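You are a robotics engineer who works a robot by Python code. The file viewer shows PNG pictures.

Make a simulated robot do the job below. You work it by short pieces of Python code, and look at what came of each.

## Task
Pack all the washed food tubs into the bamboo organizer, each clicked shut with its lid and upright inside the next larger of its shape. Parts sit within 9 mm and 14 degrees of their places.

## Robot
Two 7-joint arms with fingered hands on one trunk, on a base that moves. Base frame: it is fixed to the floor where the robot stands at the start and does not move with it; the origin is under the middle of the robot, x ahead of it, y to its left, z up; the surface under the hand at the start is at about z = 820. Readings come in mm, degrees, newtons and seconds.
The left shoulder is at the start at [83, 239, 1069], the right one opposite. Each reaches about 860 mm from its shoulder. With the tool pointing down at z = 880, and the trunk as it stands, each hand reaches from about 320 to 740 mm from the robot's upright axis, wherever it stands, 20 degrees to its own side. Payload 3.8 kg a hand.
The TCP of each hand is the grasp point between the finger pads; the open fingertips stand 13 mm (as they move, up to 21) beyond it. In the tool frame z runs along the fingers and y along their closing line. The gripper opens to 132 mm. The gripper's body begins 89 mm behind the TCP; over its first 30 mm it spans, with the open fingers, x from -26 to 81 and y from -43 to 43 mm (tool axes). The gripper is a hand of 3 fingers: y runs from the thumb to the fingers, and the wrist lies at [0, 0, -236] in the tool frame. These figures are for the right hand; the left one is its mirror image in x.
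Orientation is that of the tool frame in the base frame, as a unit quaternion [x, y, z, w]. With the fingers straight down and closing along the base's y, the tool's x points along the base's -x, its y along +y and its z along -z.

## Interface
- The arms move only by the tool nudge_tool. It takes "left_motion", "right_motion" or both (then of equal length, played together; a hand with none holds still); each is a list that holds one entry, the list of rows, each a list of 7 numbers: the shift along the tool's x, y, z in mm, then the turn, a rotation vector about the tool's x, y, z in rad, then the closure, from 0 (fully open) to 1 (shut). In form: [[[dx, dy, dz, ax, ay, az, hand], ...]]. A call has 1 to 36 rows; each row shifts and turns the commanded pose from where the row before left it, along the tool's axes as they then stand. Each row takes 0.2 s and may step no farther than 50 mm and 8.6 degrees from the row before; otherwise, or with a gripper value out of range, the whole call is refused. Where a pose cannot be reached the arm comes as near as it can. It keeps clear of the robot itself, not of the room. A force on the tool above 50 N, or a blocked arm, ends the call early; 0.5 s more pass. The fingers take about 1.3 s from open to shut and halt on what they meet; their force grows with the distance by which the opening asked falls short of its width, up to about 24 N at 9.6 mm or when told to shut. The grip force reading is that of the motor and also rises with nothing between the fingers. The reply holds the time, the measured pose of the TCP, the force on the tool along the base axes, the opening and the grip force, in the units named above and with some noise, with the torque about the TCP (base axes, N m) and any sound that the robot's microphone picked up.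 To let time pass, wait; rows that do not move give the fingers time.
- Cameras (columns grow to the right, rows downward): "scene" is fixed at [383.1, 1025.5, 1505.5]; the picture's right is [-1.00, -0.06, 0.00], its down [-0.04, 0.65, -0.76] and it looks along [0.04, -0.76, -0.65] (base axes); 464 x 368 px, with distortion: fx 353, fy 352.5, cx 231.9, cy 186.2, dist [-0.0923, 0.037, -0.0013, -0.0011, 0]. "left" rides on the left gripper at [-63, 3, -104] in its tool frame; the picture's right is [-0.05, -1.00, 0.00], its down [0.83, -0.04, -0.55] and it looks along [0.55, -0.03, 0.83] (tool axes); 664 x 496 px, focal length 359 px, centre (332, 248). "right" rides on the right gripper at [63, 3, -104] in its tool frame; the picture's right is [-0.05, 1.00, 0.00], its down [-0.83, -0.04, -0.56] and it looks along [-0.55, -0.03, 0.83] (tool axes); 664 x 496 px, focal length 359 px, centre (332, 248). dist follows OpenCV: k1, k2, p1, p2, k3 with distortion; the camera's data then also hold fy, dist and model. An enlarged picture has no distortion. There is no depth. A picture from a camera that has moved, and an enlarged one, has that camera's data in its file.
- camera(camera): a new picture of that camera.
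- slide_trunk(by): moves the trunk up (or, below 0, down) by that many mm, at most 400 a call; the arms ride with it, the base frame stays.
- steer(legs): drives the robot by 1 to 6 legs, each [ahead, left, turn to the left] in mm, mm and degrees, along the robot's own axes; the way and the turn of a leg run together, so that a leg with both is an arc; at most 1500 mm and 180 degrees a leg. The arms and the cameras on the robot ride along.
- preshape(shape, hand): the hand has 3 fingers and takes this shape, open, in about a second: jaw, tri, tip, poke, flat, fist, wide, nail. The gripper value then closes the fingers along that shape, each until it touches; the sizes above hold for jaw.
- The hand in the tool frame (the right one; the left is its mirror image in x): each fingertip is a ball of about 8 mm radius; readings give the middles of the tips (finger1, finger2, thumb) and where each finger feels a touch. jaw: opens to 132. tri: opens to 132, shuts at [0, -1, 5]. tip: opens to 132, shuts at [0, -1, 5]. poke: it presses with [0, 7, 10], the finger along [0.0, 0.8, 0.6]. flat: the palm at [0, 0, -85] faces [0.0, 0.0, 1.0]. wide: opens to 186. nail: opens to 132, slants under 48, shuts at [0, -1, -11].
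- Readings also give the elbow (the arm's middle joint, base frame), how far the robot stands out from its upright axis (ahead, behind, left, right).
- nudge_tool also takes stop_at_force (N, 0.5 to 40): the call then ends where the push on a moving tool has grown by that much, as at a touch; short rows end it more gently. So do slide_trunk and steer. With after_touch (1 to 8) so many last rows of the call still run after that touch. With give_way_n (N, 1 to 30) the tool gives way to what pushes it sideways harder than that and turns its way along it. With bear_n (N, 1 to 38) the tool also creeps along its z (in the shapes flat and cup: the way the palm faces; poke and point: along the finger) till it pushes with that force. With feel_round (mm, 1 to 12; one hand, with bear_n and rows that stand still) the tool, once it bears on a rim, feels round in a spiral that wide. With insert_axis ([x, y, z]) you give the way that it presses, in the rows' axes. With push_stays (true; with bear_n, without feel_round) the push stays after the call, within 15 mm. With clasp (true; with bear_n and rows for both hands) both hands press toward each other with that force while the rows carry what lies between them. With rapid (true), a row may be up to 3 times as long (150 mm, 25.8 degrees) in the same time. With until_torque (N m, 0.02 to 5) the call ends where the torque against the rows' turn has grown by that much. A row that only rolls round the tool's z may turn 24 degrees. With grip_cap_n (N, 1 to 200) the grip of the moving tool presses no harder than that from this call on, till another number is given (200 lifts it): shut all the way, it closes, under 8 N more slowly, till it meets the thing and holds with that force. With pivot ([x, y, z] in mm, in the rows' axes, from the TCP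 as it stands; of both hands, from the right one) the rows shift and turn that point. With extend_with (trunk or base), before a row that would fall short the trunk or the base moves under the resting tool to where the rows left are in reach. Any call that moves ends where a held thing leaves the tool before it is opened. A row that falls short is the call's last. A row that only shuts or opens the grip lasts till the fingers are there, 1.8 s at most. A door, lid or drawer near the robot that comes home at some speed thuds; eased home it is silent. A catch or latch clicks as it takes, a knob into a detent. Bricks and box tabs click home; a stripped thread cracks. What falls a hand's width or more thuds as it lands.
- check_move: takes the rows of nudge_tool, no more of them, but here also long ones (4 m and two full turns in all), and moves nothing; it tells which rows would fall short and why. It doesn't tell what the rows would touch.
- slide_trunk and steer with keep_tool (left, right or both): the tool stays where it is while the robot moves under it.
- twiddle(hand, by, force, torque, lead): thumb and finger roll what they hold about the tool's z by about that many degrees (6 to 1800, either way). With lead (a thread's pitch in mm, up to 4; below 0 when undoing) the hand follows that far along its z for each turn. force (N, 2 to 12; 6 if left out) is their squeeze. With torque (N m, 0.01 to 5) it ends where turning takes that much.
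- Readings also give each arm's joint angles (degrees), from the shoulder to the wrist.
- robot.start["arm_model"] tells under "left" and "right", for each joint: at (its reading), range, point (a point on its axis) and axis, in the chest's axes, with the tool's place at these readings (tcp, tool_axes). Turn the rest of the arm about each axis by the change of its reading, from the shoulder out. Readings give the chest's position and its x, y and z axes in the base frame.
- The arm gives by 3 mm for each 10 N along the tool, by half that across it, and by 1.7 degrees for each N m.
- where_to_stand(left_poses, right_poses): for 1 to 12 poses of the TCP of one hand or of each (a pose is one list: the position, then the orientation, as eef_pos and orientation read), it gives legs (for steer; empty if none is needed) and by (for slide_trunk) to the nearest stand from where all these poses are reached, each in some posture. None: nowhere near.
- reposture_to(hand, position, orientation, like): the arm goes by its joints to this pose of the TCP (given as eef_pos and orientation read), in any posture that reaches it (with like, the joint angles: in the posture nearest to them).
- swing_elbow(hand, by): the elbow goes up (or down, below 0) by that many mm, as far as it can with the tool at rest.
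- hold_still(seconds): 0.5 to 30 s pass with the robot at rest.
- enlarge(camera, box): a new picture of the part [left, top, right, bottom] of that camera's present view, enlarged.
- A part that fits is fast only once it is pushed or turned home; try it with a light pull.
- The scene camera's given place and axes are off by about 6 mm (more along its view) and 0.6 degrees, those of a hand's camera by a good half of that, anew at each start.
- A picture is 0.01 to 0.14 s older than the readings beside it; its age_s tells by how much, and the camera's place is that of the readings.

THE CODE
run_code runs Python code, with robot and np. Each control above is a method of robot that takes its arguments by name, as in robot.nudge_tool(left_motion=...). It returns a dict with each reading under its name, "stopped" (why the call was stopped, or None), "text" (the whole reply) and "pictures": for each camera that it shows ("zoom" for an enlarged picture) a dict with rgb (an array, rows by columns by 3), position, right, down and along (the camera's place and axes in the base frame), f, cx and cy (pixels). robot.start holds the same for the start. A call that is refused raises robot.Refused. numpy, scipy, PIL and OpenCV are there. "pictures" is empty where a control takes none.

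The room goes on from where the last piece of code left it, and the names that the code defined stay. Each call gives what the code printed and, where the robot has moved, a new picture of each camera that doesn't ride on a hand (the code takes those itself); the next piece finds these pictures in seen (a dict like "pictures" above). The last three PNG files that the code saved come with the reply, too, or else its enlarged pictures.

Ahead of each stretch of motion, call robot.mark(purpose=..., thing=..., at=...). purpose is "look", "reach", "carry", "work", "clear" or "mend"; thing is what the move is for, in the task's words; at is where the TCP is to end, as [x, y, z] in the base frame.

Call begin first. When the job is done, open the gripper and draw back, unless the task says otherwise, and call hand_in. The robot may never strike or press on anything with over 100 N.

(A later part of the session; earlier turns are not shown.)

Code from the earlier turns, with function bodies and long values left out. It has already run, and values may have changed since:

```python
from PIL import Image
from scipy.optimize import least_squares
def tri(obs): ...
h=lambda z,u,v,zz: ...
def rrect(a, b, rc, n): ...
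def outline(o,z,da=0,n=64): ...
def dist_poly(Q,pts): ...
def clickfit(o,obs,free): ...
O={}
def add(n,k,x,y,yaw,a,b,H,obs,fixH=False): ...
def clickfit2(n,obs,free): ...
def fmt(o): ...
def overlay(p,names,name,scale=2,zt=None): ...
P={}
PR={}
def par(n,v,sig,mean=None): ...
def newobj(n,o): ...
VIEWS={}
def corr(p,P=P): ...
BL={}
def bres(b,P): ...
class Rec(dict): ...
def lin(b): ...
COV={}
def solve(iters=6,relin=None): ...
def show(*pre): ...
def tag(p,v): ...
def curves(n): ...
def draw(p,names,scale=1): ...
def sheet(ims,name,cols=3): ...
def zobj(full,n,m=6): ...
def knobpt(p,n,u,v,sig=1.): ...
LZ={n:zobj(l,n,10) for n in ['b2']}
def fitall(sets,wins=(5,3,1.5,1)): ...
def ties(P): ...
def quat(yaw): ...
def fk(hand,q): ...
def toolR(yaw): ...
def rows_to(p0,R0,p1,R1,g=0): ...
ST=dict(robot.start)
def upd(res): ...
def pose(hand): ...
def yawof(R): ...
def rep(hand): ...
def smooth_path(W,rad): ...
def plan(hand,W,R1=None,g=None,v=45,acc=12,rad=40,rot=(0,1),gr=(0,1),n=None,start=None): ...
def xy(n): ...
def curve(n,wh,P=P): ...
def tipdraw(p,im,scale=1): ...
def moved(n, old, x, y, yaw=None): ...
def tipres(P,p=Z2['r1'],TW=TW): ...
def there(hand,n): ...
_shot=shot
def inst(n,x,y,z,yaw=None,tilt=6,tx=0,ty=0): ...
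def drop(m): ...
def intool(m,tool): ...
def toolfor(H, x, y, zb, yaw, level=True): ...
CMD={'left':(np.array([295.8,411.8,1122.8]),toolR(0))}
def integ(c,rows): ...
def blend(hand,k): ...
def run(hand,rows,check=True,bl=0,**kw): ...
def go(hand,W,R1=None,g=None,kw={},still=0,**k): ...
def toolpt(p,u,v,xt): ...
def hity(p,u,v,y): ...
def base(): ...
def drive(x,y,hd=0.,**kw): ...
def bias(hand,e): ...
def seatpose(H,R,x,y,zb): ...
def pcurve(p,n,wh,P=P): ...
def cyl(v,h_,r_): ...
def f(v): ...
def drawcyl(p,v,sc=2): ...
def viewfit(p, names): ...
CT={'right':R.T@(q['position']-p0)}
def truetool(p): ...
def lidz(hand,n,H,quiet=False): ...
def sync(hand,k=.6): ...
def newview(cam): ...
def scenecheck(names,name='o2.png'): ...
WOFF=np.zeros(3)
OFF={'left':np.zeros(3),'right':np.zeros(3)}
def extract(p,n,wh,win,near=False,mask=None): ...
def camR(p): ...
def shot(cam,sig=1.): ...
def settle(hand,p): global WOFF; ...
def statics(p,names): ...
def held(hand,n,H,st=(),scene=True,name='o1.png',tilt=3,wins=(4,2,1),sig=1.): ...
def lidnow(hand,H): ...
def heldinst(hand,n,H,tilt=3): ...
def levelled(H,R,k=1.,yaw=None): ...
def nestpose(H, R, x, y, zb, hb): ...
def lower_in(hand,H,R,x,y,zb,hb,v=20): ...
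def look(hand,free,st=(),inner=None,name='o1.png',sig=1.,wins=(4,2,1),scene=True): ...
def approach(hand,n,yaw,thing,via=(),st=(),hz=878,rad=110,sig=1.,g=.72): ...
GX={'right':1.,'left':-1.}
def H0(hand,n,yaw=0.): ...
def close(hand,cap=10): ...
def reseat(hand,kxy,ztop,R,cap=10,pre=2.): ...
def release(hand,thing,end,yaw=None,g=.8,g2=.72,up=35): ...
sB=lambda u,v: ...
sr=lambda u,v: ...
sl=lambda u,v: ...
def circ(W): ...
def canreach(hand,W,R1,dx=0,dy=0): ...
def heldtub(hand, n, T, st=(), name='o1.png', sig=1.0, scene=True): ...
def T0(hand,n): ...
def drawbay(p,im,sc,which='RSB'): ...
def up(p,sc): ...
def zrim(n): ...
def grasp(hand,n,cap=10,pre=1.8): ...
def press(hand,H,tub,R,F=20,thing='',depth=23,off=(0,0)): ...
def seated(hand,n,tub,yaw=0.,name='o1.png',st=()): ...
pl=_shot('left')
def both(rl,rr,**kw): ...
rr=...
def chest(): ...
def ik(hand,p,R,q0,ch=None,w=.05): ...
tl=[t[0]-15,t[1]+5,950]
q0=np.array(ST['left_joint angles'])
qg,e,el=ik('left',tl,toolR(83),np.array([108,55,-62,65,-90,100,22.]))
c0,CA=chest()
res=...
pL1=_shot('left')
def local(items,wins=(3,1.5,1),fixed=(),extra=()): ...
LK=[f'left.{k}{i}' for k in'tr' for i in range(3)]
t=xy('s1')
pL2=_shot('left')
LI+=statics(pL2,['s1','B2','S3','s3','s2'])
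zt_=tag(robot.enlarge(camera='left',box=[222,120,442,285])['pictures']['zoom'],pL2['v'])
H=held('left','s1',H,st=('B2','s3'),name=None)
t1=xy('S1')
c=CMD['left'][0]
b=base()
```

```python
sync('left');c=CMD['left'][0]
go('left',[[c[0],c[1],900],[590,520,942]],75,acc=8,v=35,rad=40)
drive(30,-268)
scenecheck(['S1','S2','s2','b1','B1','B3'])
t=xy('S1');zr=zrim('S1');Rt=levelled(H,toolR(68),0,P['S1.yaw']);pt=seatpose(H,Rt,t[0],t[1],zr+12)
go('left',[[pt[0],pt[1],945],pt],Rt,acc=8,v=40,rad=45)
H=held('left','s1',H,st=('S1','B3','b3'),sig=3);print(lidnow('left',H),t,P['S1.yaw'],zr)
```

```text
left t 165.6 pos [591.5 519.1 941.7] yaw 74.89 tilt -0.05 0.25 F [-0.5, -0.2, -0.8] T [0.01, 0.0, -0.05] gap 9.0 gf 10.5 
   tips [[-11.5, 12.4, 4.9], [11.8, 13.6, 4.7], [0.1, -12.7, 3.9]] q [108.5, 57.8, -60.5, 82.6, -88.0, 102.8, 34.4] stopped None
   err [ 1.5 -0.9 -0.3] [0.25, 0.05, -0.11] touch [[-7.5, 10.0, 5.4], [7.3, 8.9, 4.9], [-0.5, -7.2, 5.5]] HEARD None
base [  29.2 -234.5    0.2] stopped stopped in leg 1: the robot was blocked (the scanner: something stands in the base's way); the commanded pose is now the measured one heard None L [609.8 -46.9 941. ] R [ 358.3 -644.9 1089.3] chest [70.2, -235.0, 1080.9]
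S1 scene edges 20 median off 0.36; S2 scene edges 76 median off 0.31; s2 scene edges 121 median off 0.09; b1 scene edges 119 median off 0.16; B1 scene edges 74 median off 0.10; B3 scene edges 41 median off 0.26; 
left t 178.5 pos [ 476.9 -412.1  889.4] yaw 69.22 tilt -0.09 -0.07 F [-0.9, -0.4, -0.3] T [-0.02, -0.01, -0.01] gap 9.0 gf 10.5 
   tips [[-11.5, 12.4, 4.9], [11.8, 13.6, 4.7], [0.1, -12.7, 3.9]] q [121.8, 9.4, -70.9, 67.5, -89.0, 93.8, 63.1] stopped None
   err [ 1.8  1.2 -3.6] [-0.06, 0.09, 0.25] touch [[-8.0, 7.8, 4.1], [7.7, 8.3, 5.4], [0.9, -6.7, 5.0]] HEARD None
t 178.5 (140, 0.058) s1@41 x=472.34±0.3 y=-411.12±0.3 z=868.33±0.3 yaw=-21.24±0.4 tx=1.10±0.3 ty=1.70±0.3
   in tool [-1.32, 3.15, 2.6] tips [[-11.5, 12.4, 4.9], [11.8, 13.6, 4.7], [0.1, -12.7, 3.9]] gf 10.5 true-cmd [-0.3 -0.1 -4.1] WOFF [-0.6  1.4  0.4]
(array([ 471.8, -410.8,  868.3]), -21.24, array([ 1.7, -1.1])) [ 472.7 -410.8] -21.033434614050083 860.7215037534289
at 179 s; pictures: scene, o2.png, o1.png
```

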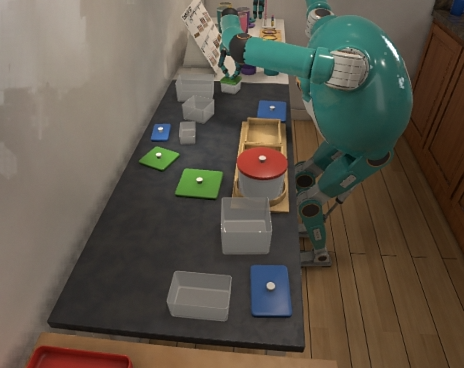

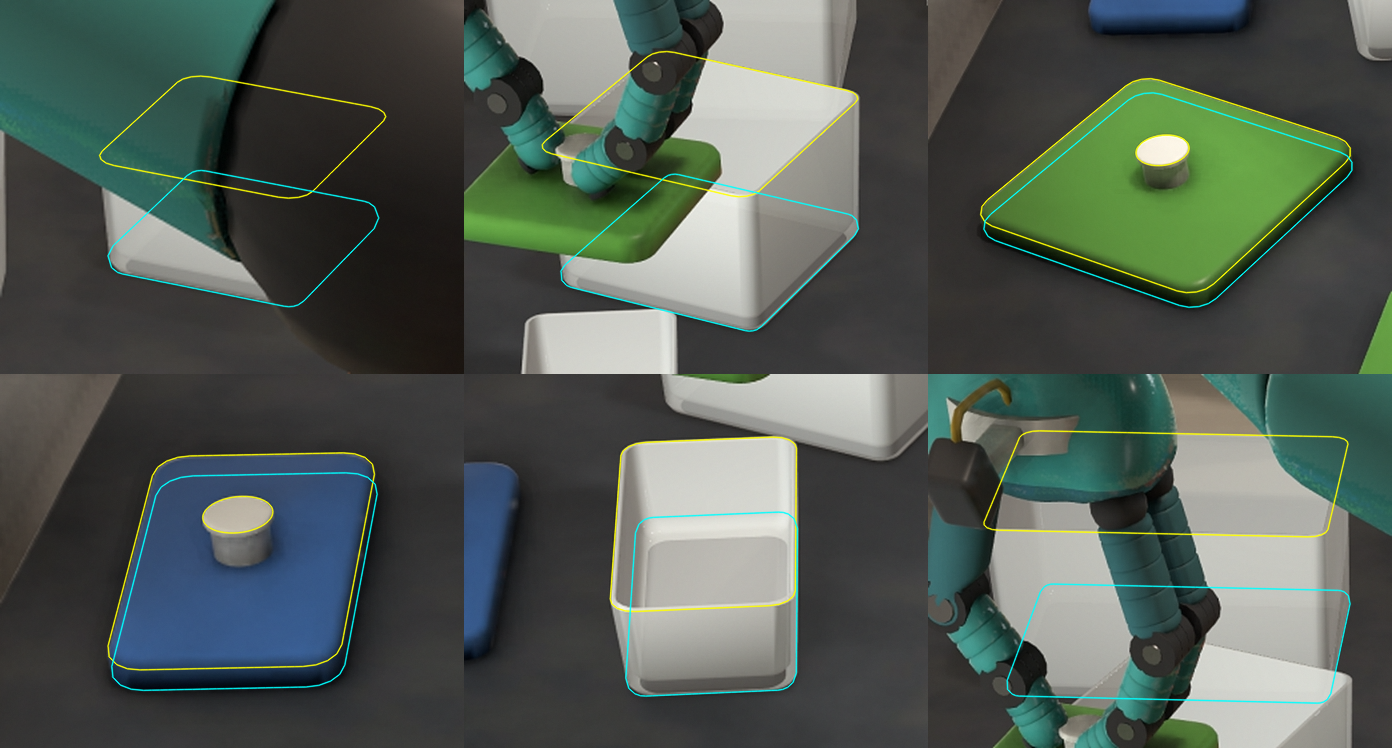

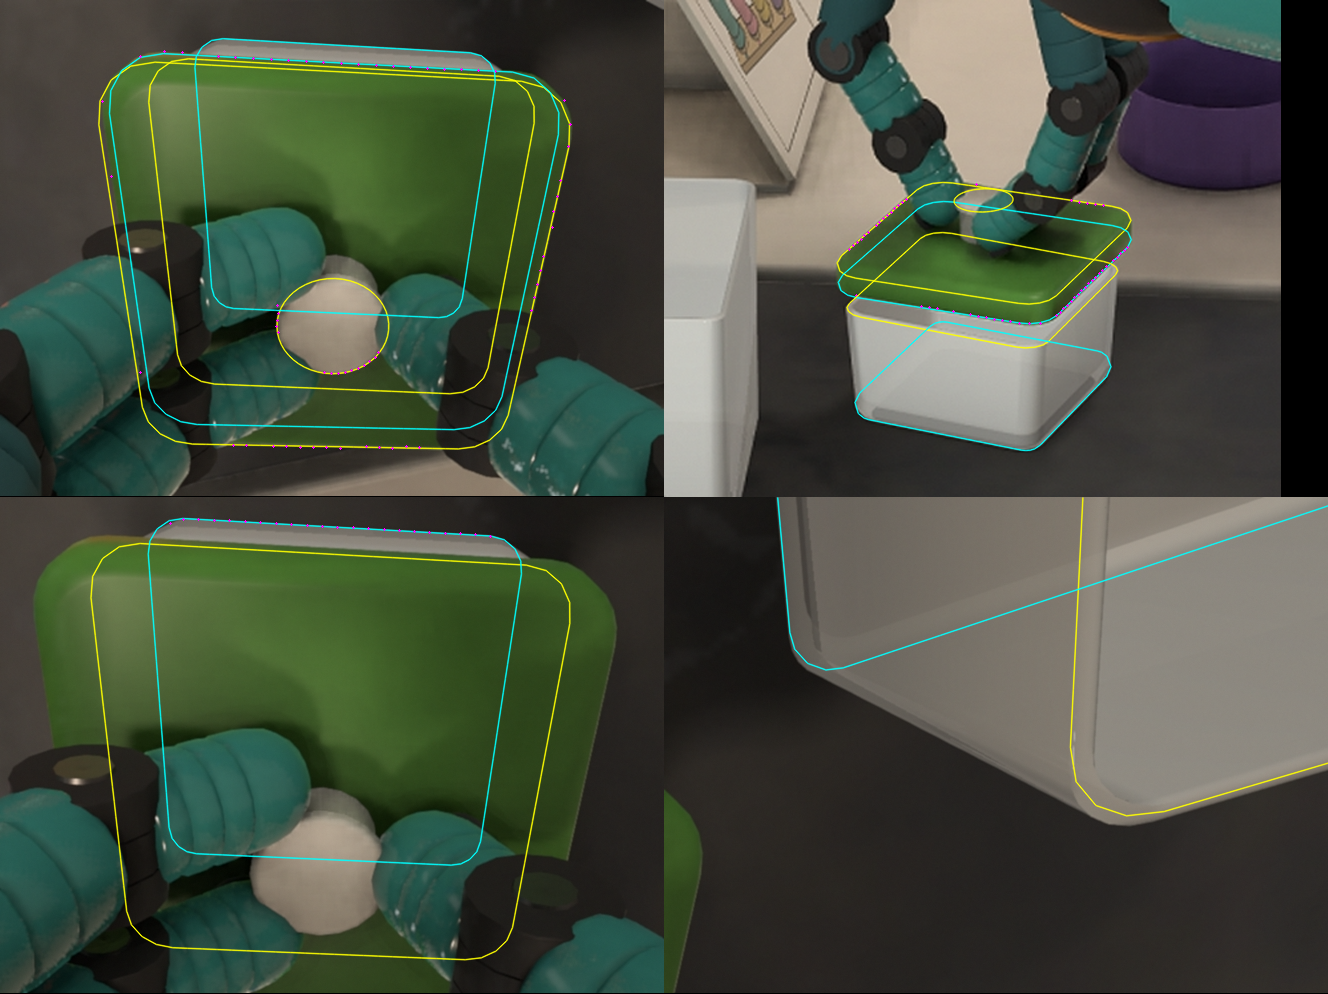

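```python
sync('left',.7);Rt=levelled(H,CMD['left'][1],.5,P['S1.yaw'])
res=press('left',H,'S1',Rt,thing='smallest square lid',F=19)
o=seated('left','s1','S1',P['S1.yaw'],st=('B3',))
```

```text
left t 181.8 pos [ 477.4 -413.4  875.4] yaw 69.23 tilt 0.96 -0.59 F [0.8, 0.5, 2.4] T [-0.03, -0.01, 0.02] gap 9.1 gf 9.7 
   tips [[-11.5, 12.4, 4.9], [11.8, 13.6, 4.7], [0.1, -12.7, 3.9]] q [120.6, 9.4, -72.0, 69.0, -90.6, 91.9, 64.2] stopped stopped in row 14 (left hand): the force on the tool changed by as much as was asked; the commanded pose now lies on the row's line, as far along as the tool got
   err [ 2.  -0.1  0. ] [-0.01, -0.16, -0.21] touch [[-7.4, 9.7, 6.1], [9.0, 9.6, 5.9], [0.6, -7.2, 5.4]] HEARD snap
lid (array([ 472.7, -412.3,  854.3]), -21.24, array([ 0.6, -0.6])) rim [ 472.7 -410.8] 860.7215037534289
s1@42 x=471.98±0.3 y=-412.33±1.8 z=854.27±0.8 yaw=-22.42±0.4 tx=0.45±0.2 ty=0.91±0.3
  tub [ 472.7 -410.8] -21.033434614050083 rim-lid 6.5 in tool [-1.3  3.4  2.5] (124, 0.102)
at 182 s; pictures: scene, o1.png
```

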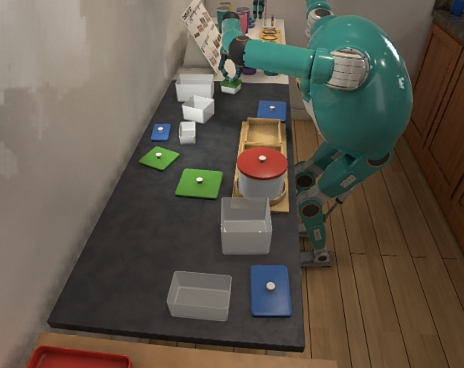

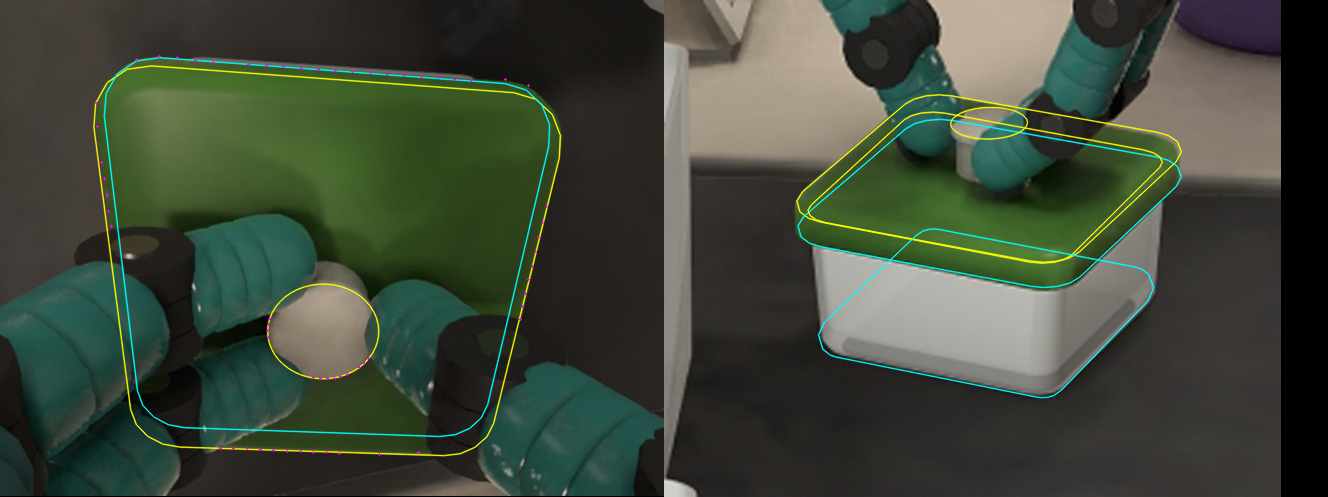

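```python
H=o['H'];sync('left',.6)
t=xy('S2');hb=P['S1.H']-6.7;zb=P['ZT']+3+hb;Rt=levelled(H,CMD['left'][1],.5,P['S2.yaw'])
robot.mark(purpose='carry',thing='smallest square tub',at=[t[0],t[1],zb+21])
pa=nestpose(H,Rt,*t,zrim('S2')+hb+14,hb);c=CMD['left'][0];print(pa)
go('left',[[c[0],c[1],c[2]+55],[485,-270,pa[2]+6],pa],Rt,acc=6,v=32,rad=[35,70])
H=held('left','s1',H,st=('S2','B1','B3'),sig=2);c,yw,tl=lidnow('left',H);print(c,yw,tl,'bottom',c[:2]-np.radians(tl)*hb,t,P['S2.yaw'])
```

```text
[ 586.6 -179.1  949.5]
left t 185.5 pos [ 589.4 -179.   948.8] yaw 69.64 tilt 1.28 -0.64 F [0.3, -0.2, -0.1] T [0.01, -0.02, -0.02] gap 8.9 gf 9.8 
   tips [[-11.5, 12.4, 4.9], [11.8, 13.6, 4.7], [0.1, -12.7, 3.9]] q [116.9, 43.9, -64.8, 81.5, -86.4, 100.7, 43.8] stopped None
   err [ 2.8  0.1 -0.7] [0.16, 0.06, 0.14] touch [[-8.2, 8.0, 5.9], [8.0, 8.2, 6.2], [1.4, -7.6, 4.8]] HEARD None
t 185.5 (186, 0.08) s1@43 x=584.04±0.2 y=-178.67±0.3 z=927.28±0.2 yaw=-22.24±0.3 tx=1.24±0.2 ty=0.98±0.3
   in tool [-1.17, 3.52, 2.86] tips [[-11.5, 12.4, 4.9], [11.8, 13.6, 4.7], [0.1, -12.7, 3.9]] gf 9.8 true-cmd [ 0.3 -1.8 -1.2] WOFF [-0.3  1.1 -0.1]
[ 583.7 -178.3  927.3] -22.23 [ 1.  -1.2] bottom [ 583.2 -177.6] [ 583.5 -176.6] -22.143997341727037
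at 185 s; pictures: scene, o1.png
```

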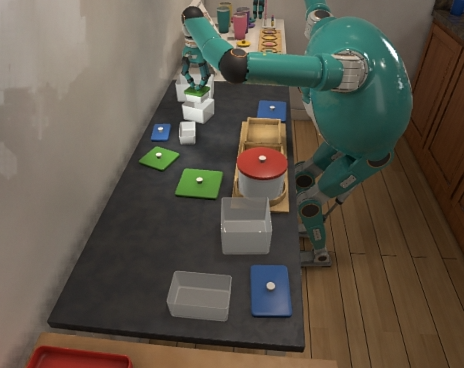

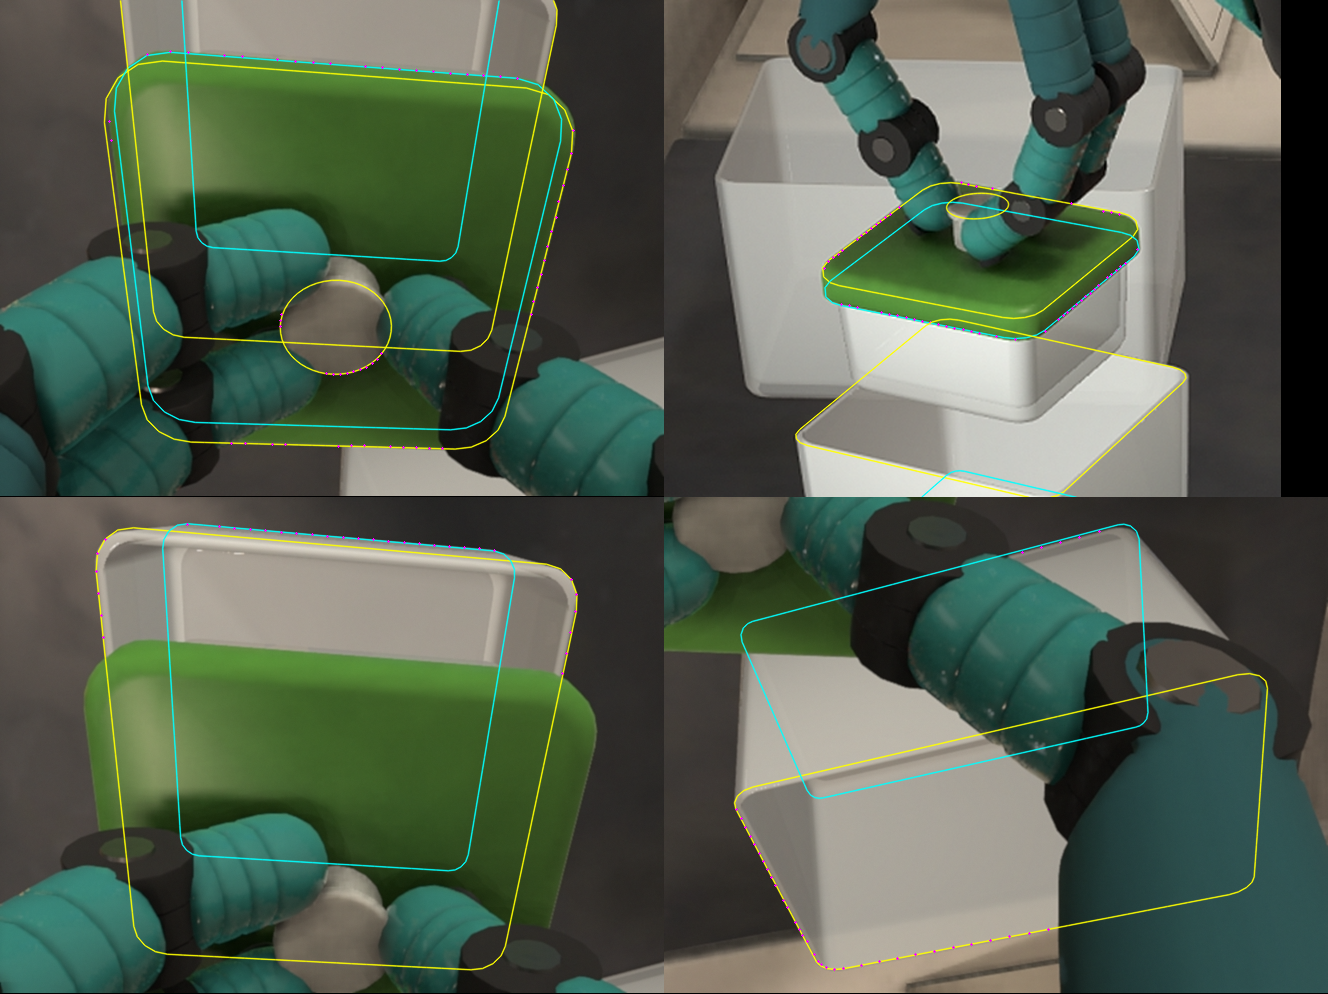

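```python
sync('left',.7);Rt=levelled(H,CMD['left'][1],.5,P['S2.yaw'])
res=lower_in('left',H,Rt,*t,zb,hb)
if res['stopped'] and abs(lidnow('left',H)[0][2]-zb)<4:
    release('left','smallest square tub',[588,-185,955],68,g=.825)
    p_=look('left',['S2'],st=('B3',),inner=('s1',zb,P['S2.yaw']))
```

```text
left t 187.2 pos [ 588.4 -176.4  884.6] yaw 69.55 tilt 1.84 -1.24 F [0.3, 0.8, -0.8] T [0.01, 0.02, 0.01] gap 8.9 gf 10.7 
   tips [[-11.5, 12.4, 4.9], [11.8, 13.6, 4.7], [0.1, -12.7, 3.9]] q [110.7, 44.2, -67.0, 85.4, -90.9, 94.5, 44.9] stopped None
   err [1.8 2.8 0.6] [0.1, -0.03, -0.19] touch [[-8.7, 7.8, 5.4], [7.9, 8.8, 4.7], [0.3, -6.7, 5.0]] HEARD None
left t 188.6 pos [ 588.8 -176.5  879.6] yaw 69.71 tilt 1.84 -1.23 F [0.4, 0.3, 0.6] T [0.0, 0.02, -0.02] gap 8.9 gf 10.5 
   tips [[-11.5, 12.4, 4.9], [11.8, 13.6, 4.7], [0.1, -12.7, 3.9]] q [110.2, 44.3, -67.1, 85.6, -91.3, 94.1, 44.9] stopped stopped in row 4 (left hand): the force on the tool changed by as much as was asked; the commanded pose now lies on the row's line, as far along as the tool got
   err [ 2.2  2.7 -0. ] [0.1, -0.03, -0.03] touch [[-7.8, 8.1, 5.9], [7.8, 9.5, 4.8], [0.8, -6.5, 5.6]] HEARD None
lid at (array([ 583.3, -176. ,  858. ]), -22.18, array([ 0.4, -0.6])) expected z 857.0215037534289
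left t 190.0 pos [ 589.6 -176.5  879.6] yaw 69.71 tilt 1.84 -1.23 F [1.2, 0.4, 2.2] T [0.04, 0.06, -0.01] gap 24.1 gf 0.0 
   tips [[-12.0, 22.5, 4.5], [12.4, 21.9, 4.5], [0.1, -18.9, 4.0]] q [110.3, 44.3, -67.1, 85.5, -91.2, 94.2, 44.8] stopped None
   err [ 3.   2.7 -0. ] [0.1, -0.03, -0.03] touch [[-14.2, 21.2, 14.7], [7.9, 21.6, 14.5], None] HEARD None
left t 191.5 pos [ 589.9 -183.2  955.7] yaw 67.82 tilt -0.16 0.03 F [-1.1, 0.4, 1.0] T [-0.01, -0.02, -0.02] gap 33.7 gf 0.0 
   tips [[-12.5, 25.4, 6.1], [11.6, 26.2, 5.7], [0.3, -27.1, 5.1]] q [118.0, 42.1, -64.8, 78.3, -85.8, 102.5, 41.1] stopped None
   err [1.9 1.8 0.7] [0.03, 0.16, -0.17] touch None HEARD None
(282, 0.108) WOFF [1.1 2.9 0.3] true-cmd [-1.1  0.2 -0.8]
   S2 [582.98, -176.17, -21.74] moved [-0.5  0.5  0.4] sd 0.17 0.21
   inner [-0.9  0.5] z 855.7 yaw -21.9
at 192 s; pictures: scene, o1.png
```

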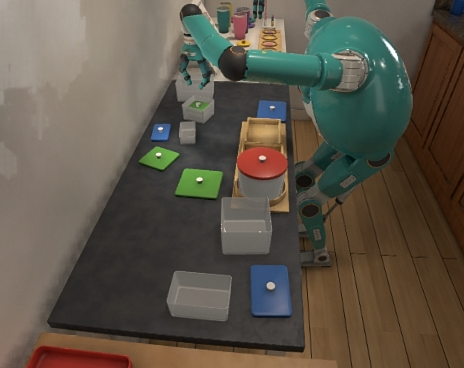

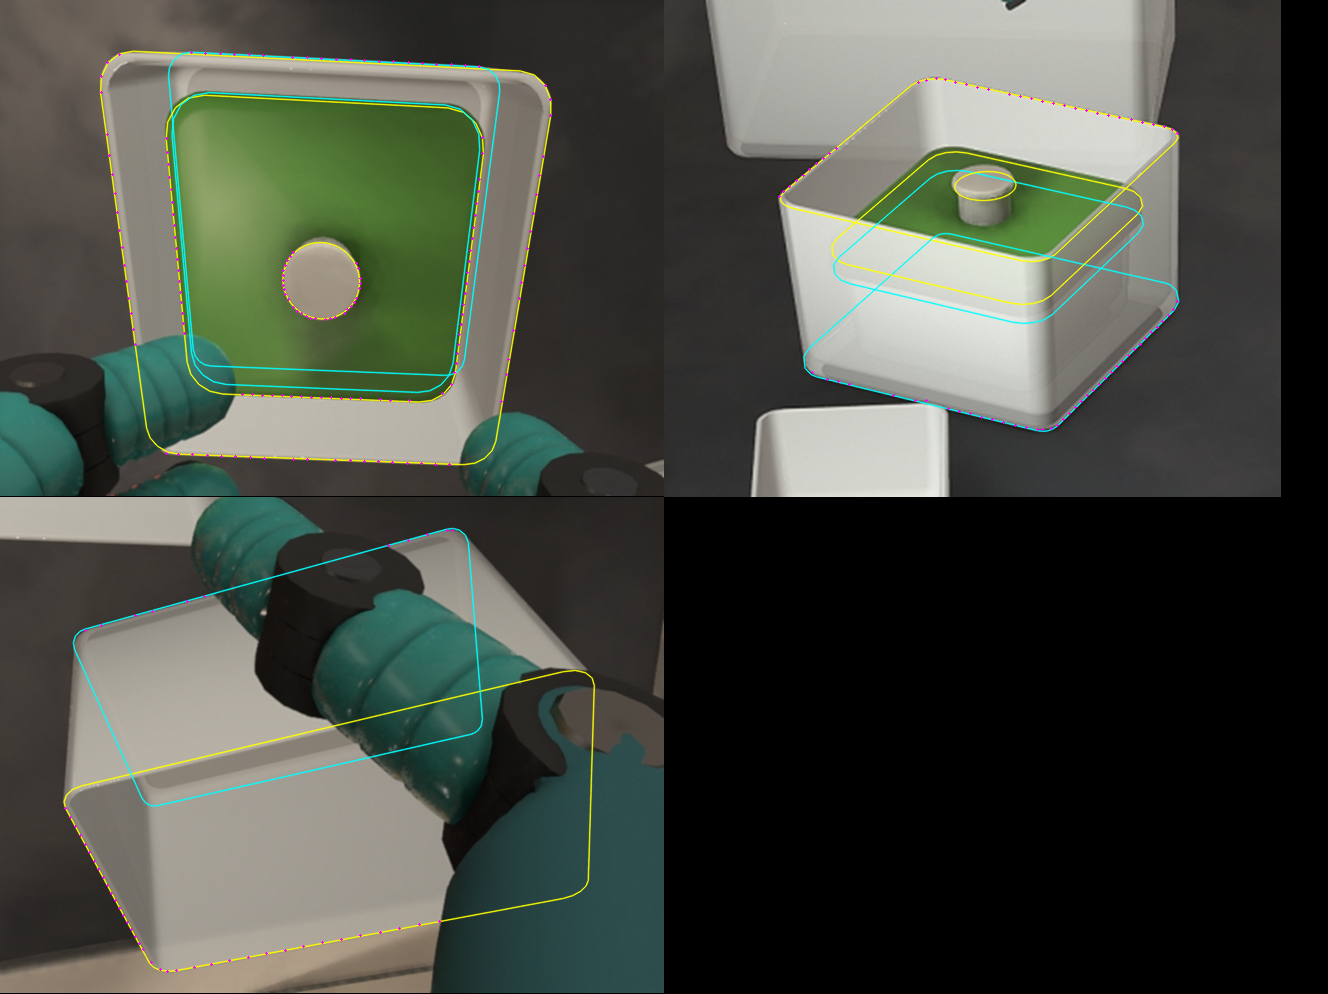

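```python
P['s2.yaw']-=90;sync('left')
p_=approach('left','s2',66,'middle square lid',st=('b1','B1','S2'),sig=1.5)
grasp('left','s2')
H=H0('left','s2',P['s2.yaw']);H=(np.array([-1.3,3,2.7]),H[1])
t=xy('S2');zr=zrim('S2');Rt=levelled(H,CMD['left'][1],0,P['S2.yaw']);pt=seatpose(H,Rt,t[0],t[1],zr+11)
robot.mark(purpose='carry',thing='middle square lid',at=[t[0],t[1],zr+15]);c=CMD['left'][0]
go('left',[[c[0],c[1],915],[pt[0],pt[1],pt[2]+18],pt],Rt,acc=9,v=40,rad=[55,18])
H=held('left','s2',H,st=('S2','B3','b3'),sig=1.5);print(lidnow('left',H),t,P['S2.yaw'],zr)
```

```text
left t 194.2 pos [679.5 112.9 879.9] yaw 65.92 tilt 0.23 0.28 F [0.7, 0.1, 0.1] T [-0.03, 0.0, 0.01] gap 33.9 gf 0.0 
   tips [[-12.5, 25.4, 6.1], [11.6, 26.2, 5.7], [0.3, -27.1, 5.1]] q [104.6, 62.0, -65.0, 57.1, -91.5, 95.1, -5.5] stopped None
   err [2.3 0.8 1.9] [0.28, -0.23, -0.08] touch None HEARD None
(347, 0.092) WOFF [-0.1  0.6  0.2] true-cmd [-0.6 -0.3  1.2]
   s2 [677.23, 112.05, -24.41] moved [-0.  -0.1  0.2] sd 0.12 0.13
left t 195.7 pos [679.7 113.7 850.7] yaw 65.92 tilt 0.23 0.28 F [0.6, 0.7, -0.9] T [0.0, 0.02, -0.02] gap 28.5 gf 0.1 
   tips [[-11.7, 21.9, 4.8], [12.2, 22.1, 4.7], [-0.7, -23.5, 3.7]] q [102.0, 61.1, -65.4, 56.8, -92.1, 92.1, -5.7] stopped None
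   err [1.8 2.7 1.4] [0.28, -0.23, -0.08] touch None HEARD None
knob check 30 0.24972634960232007 true-target [0.3 0.8 0.9]
left t 197.6 pos [680.4 113.8 844.6] yaw 65.92 tilt 0.19 0.12 F [-0.4, 0.0, -1.0] T [0.01, 0.01, 0.0] gap 29.4 gf 0.0 
   tips [[-11.7, 21.9, 4.8], [12.2, 22.1, 4.7], [-0.7, -23.5, 3.7]] q [101.3, 61.0, -65.4, 57.1, -92.2, 91.4, -5.5] stopped stopped in row 7 (left hand): the force on the tool changed by as much as was asked; the commanded pose now lies on the row's line, as far along as the tool got
   err [ 2.6  3.  -0.2] [0.12, -0.19, -0.08] touch None HEARD None
left t 199.3 pos [680.5 113.3 844. ] yaw 65.92 tilt 0.35 0.09 F [1.7, -0.7, 3.1] T [0.01, 0.06, -0.03] gap 12.6 gf 10.0 
   tips [[-12.2, 9.4, 5.0], [12.0, 13.8, 4.7], [0.3, -15.3, 2.6]] q [101.3, 60.9, -65.4, 56.8, -92.2, 91.3, -5.7] stopped None
   err [2.7 2.5 1. ] [0.09, -0.35, -0.08] touch [[-6.0, 6.8, 4.0], [11.1, 10.3, 8.3], [1.1, -9.0, 4.9]] HEARD None
left t 202.4 pos [ 586.1 -176.1  912.6] yaw 68.49 tilt -0.10 0.35 F [0.1, -0.1, 0.1] T [-0.03, 0.05, 0.02] gap 12.7 gf 10.3 
   tips [[-11.9, 8.9, 3.3], [12.0, 13.8, 4.7], [0.3, -14.9, 2.5]] q [112.7, 42.9, -64.3, 82.4, -89.2, 100.2, 42.9] stopped None
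   err [ 0.7  2.3 -2.9] [0.35, 0.1, -0.1] touch [[-6.0, 6.9, 4.1], [7.2, 9.7, 4.9], [0.7, -7.7, 3.7]] HEARD None
t 202.4 (190, 0.079) s2@45 x=581.54±0.3 y=-177.43±0.2 z=891.70±0.2 yaw=-22.48±0.3 tx=0.87±0.2 ty=0.86±0.3
   in tool [0.45, 2.13, 2.48] tips [[-11.9, 8.9, 3.3], [12.0, 13.8, 4.7], [0.3, -14.9, 2.5]] gf 10.3 true-cmd [-1.7  0.6 -3.3] WOFF [-0.3  1.7  0.1]
(array([ 581.3, -177.2,  891.7]), -22.48, array([ 0.9, -0.9])) [ 583.  -176.2] -21.741496421861225 883.7979126445972
at 202 s; pictures: scene, o1.png
```

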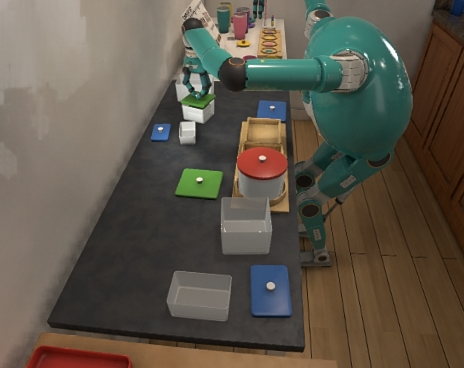

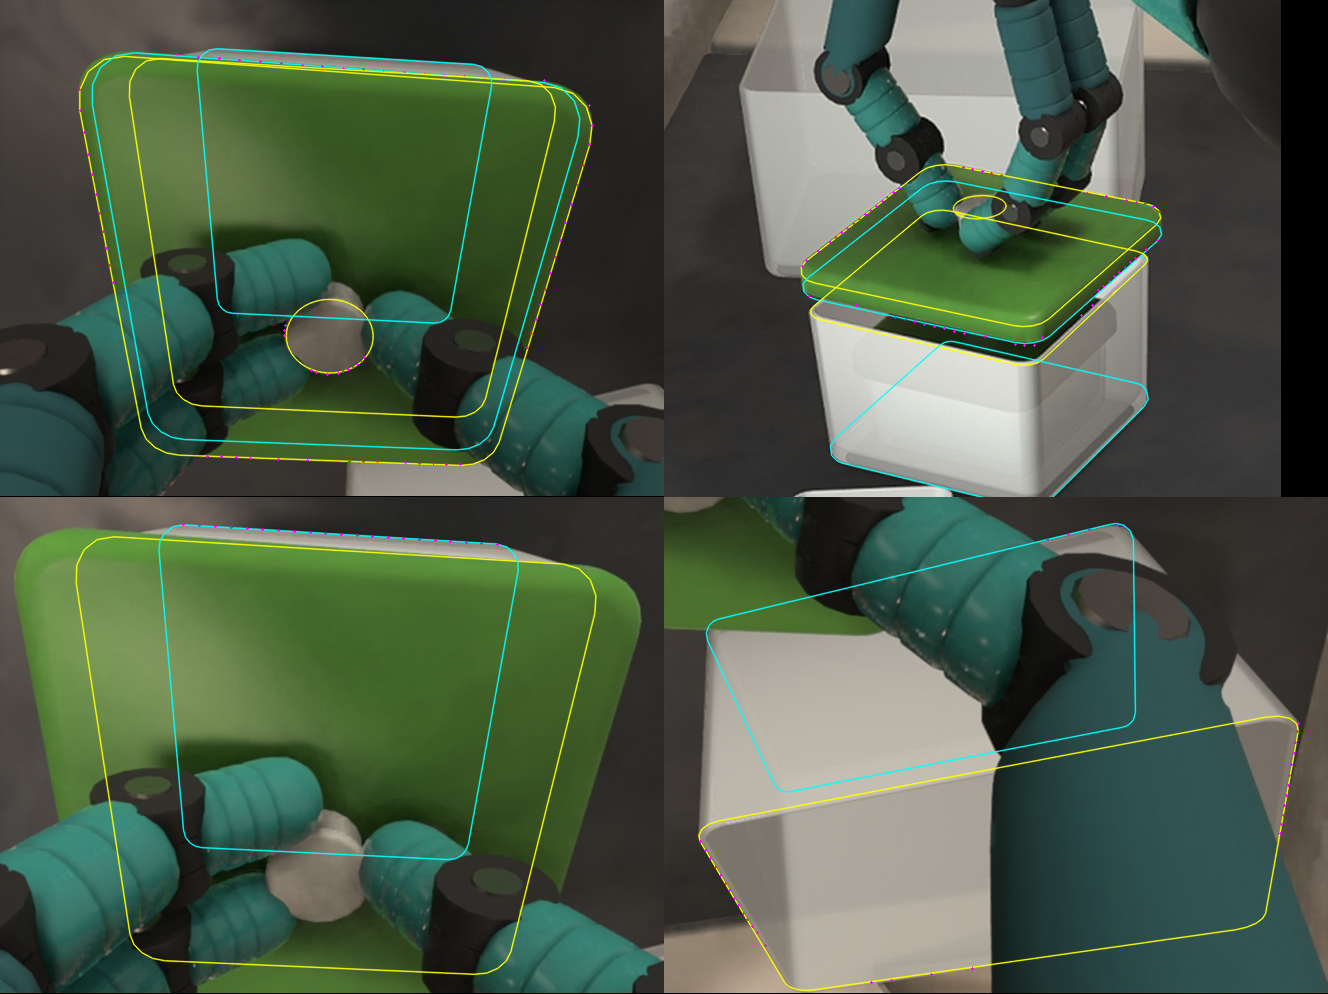

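```python
sync('left',.7);Rt=levelled(H,CMD['left'][1],.5,P['S2.yaw'])
res=press('left',H,'S2',Rt,thing='middle square lid',F=19)
o=seated('left','s2','S2',P['S2.yaw'],st=('B3',))
```

```text
left t 205.7 pos [ 587.9 -176.   897.3] yaw 68.97 tilt 0.54 -0.18 F [0.6, 0.1, 2.9] T [-0.02, 0.02, 0.01] gap 13.6 gf 10.6 
   tips [[-12.1, 10.0, 3.5], [12.5, 13.3, 4.4], [0.3, -14.9, 2.5]] q [111.0, 43.1, -64.7, 83.2, -90.6, 98.3, 43.3] stopped stopped in row 14 (left hand): the force on the tool changed by as much as was asked; the commanded pose now lies on the row's line, as far along as the tool got
   err [2.7 0.6 0.1] [0.08, -0.16, -0.26] touch [[-5.9, 6.7, 3.8], [10.3, 9.7, 6.2], [0.7, -7.9, 4.2]] HEARD snap
lid (array([ 583.3, -177.3,  876.4]), -22.01, array([ 0.2, -0.3])) rim [ 583.  -176.2] 883.7979126445972
s2@46 x=583.53±0.2 y=-176.74±0.6 z=876.82±0.3 yaw=-22.22±0.3 tx=0.54±0.2 ty=0.36±0.2
  tub [ 583.  -176.2] -21.741496421861225 rim-lid 7.0 in tool [0.3 2.4 1.6] (145, 0.092)
at 206 s; pictures: scene, o1.png
```

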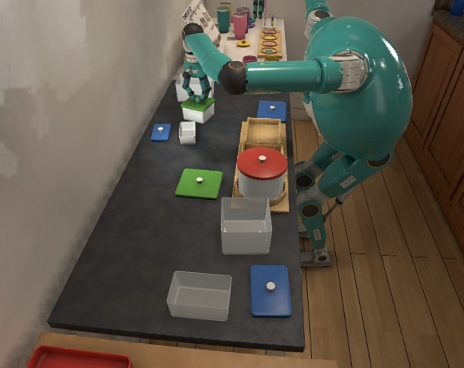

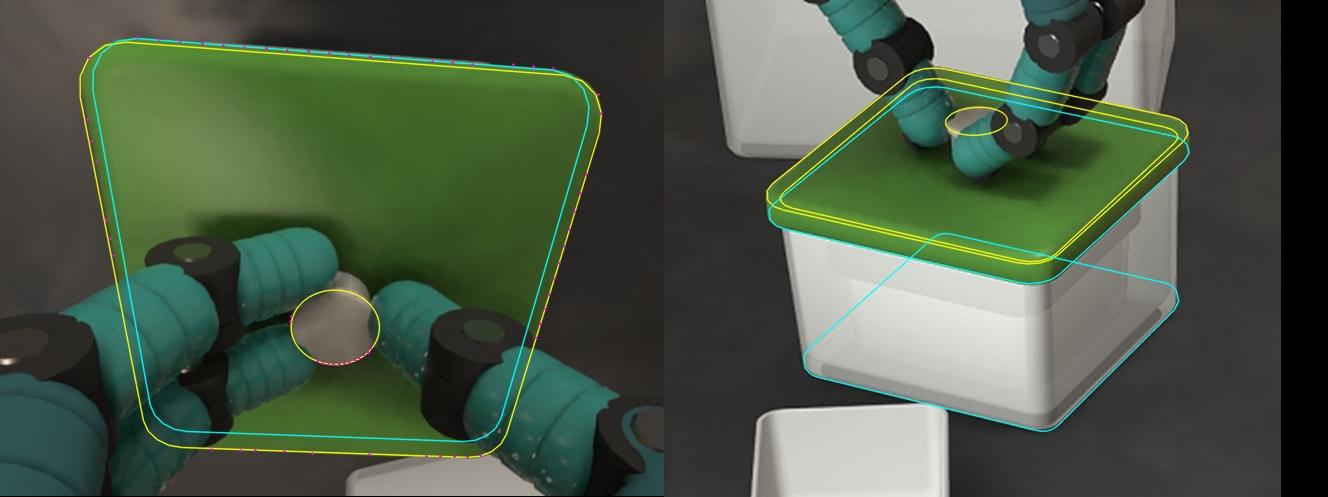

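```python
H=o['H'];sync('left',.6)
t=xy('S3');hb=P['S2.H']-7;zb=P['ZT']+3+hb
robot.mark(purpose='carry',thing='middle square tub',at=[t[0],t[1],zb+21])
go('left',[CMD['left'][0]+[0,0,10]],None,acc=2.5,v=4,still=2)
H=held('left','s2',H,st=('S2','B3')[1:],name=None)
if H[0][2]<3.6:
    Rt=levelled(H,CMD['left'][1],.7,P['S3.yaw']);pa=nestpose(H,Rt,*t,zrim('S3')+hb+14,hb);c=CMD['left'][0];print(pa)
    scenecheck(['S3'],None)
    go('left',[[c[0],c[1],955],[540,400,pa[2]+4],pa],Rt,acc=6,v=36,rad=[40,90])
    H=held('left','s2',H,st=('S3','s3','B2'),sig=2);c,yw,tl=lidnow('left',H);print(c,yw,tl,'bottom',c[:2]-np.radians(tl)*hb,t,P['S3.yaw'])
```

```text
left t 207.0 pos [ 589.1 -175.3  906.2] yaw 69.06 tilt 0.54 -0.18 F [0.1, -0.2, -1.8] T [-0.02, 0.01, 0.01] gap 13.2 gf 9.9 
   tips [[-12.1, 10.0, 3.5], [12.5, 13.3, 4.4], [0.3, -14.9, 2.5]] q [111.8, 43.2, -64.4, 83.0, -90.1, 99.1, 43.3] stopped None
   err [ 3.5  1.7 -0.6] [0.08, -0.16, -0.17] touch [[-6.0, 7.1, 3.9], [8.6, 10.3, 3.7], [0.7, -6.5, 4.5]] HEARD None
t 207.0 (151, 0.078) s2@47 x=583.46±0.2 y=-176.24±0.6 z=885.45±0.3 yaw=-22.18±0.3 tx=1.31±0.2 ty=1.71±0.2
   in tool [0.12, 2.66, 2.19] tips [[-12.1, 10.0, 3.5], [12.5, 13.3, 4.4], [0.3, -14.9, 2.5]] gf 9.9 true-cmd [ 0.4 -0.1 -1.1] WOFF [-0.5  1.8  0.3]
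[392.7 430.  995.1]
S3 scene edges 61 median off 0.15; 
left t 212.6 pos [397.1 432.4 998.2] yaw 94.78 tilt 1.86 -0.00 F [0.3, -0.5, -1.1] T [-0.01, 0.01, 0.0] gap 11.2 gf 10.2 
   tips [[-12.2, 8.7, 3.7], [11.6, 13.7, 3.7], [0.3, -14.9, 2.5]] q [91.9, 120.1, -66.6, 73.3, -70.0, 95.2, -15.0] stopped None
   err [4.4 2.4 3.1] [0.27, 0.15, -0.02] touch [[-6.2, 5.8, 4.1], [7.7, 8.7, 4.1], [0.6, -6.8, 4.9]] HEARD None
t 212.6 (192, 0.077) s2@48 x=392.84±0.1 y=429.96±0.2 z=974.86±0.2 yaw=3.38±0.2 tx=-0.20±0.2 ty=4.07±0.3
   in tool [0.27, 2.61, 3.4] tips [[-12.2, 8.7, 3.7], [11.6, 13.7, 3.7], [0.3, -14.9, 2.5]] gf 10.2 true-cmd [2.6 0.5 1.3] WOFF [-0.6  1.8 -0.5]
[391.6 429.9 974.9] 3.38 [4.1 0.2] bottom [387.7 429.7] [389.5 429.7] 3.563308085099431
at 213 s; pictures: scene, o1.png
```

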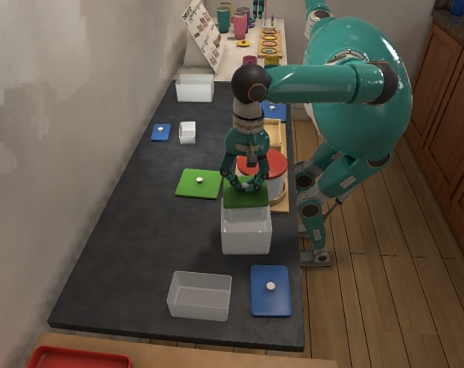

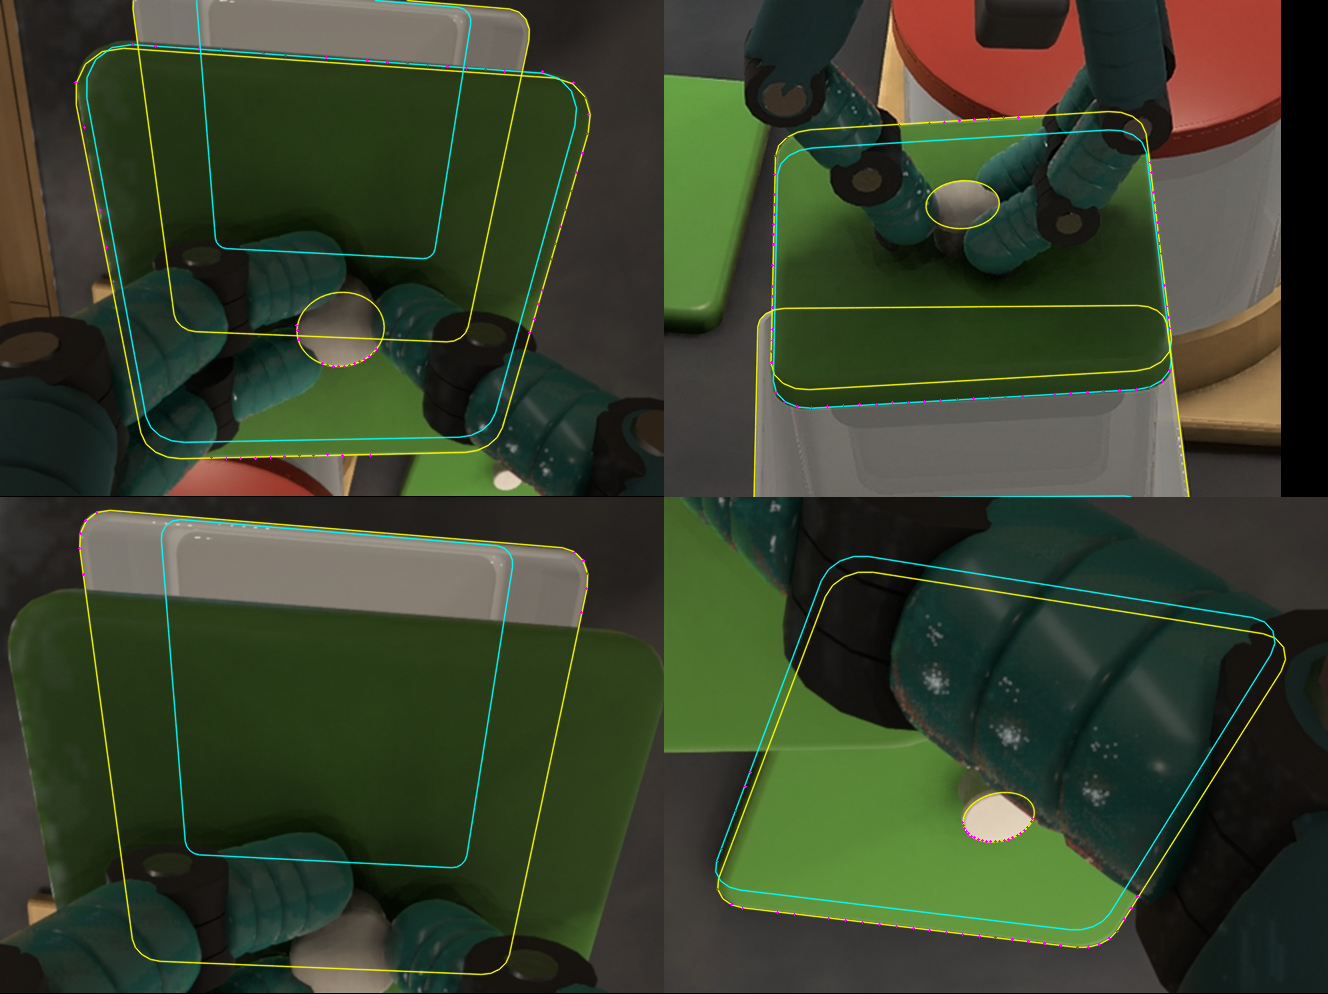

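```python
sync('left',.7);Rt=levelled(H,CMD['left'][1],.8,P['S3.yaw'])
res=lower_in('left',H,Rt,*t,zb,hb,v=24)
if res['stopped'] and abs(lidnow('left',H)[0][2]-zb)<4.5:
    release('left','middle square tub',[392,428,965],93.5,g=.8,g2=.35)
    p_=look('left',['S3'],st=('s3',),inner=('s2',zb,P['S3.yaw']))
    print(canreach('left',[[470,400,990],[470,130,975],[344,118,965],[344,118,908]],88))
```

```text
left t 214.7 pos [394.9 433.5 909.2] yaw 94.79 tilt 5.09 0.29 F [0.4, 0.2, -1.7] T [0.03, 0.04, 0.02] gap 11.1 gf 9.8 
   tips [[-12.2, 8.7, 3.7], [11.6, 13.7, 3.7], [0.7, -13.9, 3.1]] q [87.0, 123.0, -79.7, 82.5, -63.1, 73.7, -15.9] stopped None
   err [2.4 3.2 1.8] [0.19, 0.05, -0.17] touch [[-6.3, 6.0, 4.0], [7.8, 9.2, 3.9], [0.2, -7.3, 5.6]] HEARD None
left t 216.2 pos [394.3 432.  903.5] yaw 94.79 tilt 5.09 0.29 F [0.8, 0.0, 0.2] T [-0.03, 0.0, 0.01] gap 11.1 gf 10.3 
   tips [[-12.2, 8.7, 3.7], [11.6, 14.1, 4.0], [0.7, -13.9, 3.1]] q [86.4, 123.0, -80.3, 82.8, -62.8, 72.5, -16.0] stopped stopped in row 5 (left hand): the force on the tool changed by as much as was asked; the commanded pose now lies on the row's line, as far along as the tool got
   err [1.8 1.7 0.1] [0.19, 0.05, -0.17] touch [[-6.0, 6.4, 4.5], [7.4, 8.6, 4.3], [1.0, -6.8, 5.0]] HEARD None
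lid at (array([390. , 429.6, 880. ]), 3.4, array([ 0.8, -0.1])) expected z 879.7979126445972
left t 217.7 pos [395.1 432.5 905.4] yaw 94.79 tilt 5.09 0.29 F [1.4, 0.5, 2.7] T [0.01, 0.05, -0.01] gap 28.8 gf 0.0 
   tips [[-11.9, 20.9, 5.2], [11.7, 24.5, 3.6], [0.0, -22.2, 4.5]] q [86.5, 122.9, -80.2, 82.7, -62.8, 72.8, -16.0] stopped None
   err [2.6 2.2 2. ] [0.19, 0.05, -0.17] touch [[-13.1, 20.2, 14.5], [10.0, 23.2, 13.9], None] HEARD None
left t 219.2 pos [393.  430.5 967. ] yaw 93.40 tilt 0.24 0.25 F [0.4, -0.1, -1.4] T [0.03, 0.01, -0.01] gap 82.3 gf 0.1 
   tips [[-12.3, 50.7, 5.9], [12.2, 49.5, 5.7], [0.8, -50.4, 4.2]] q [87.0, 120.6, -68.5, 76.1, -67.7, 89.9, -16.1] stopped None
   err [1.  2.5 2. ] [0.25, -0.24, -0.1] touch None HEARD None
(282, 0.097) WOFF [-0.1  4.3  0.1] true-cmd [-0.   1.7 -0.1]
   S3 [389.3, 429.75, 3.49] moved [-0.2  0.1 -0.1] sd 0.16 0.17
   inner [1.3 0.4] z 878.9 yaw 3.0
every row is in reach
at 219 s; pictures: scene, o1.png
```

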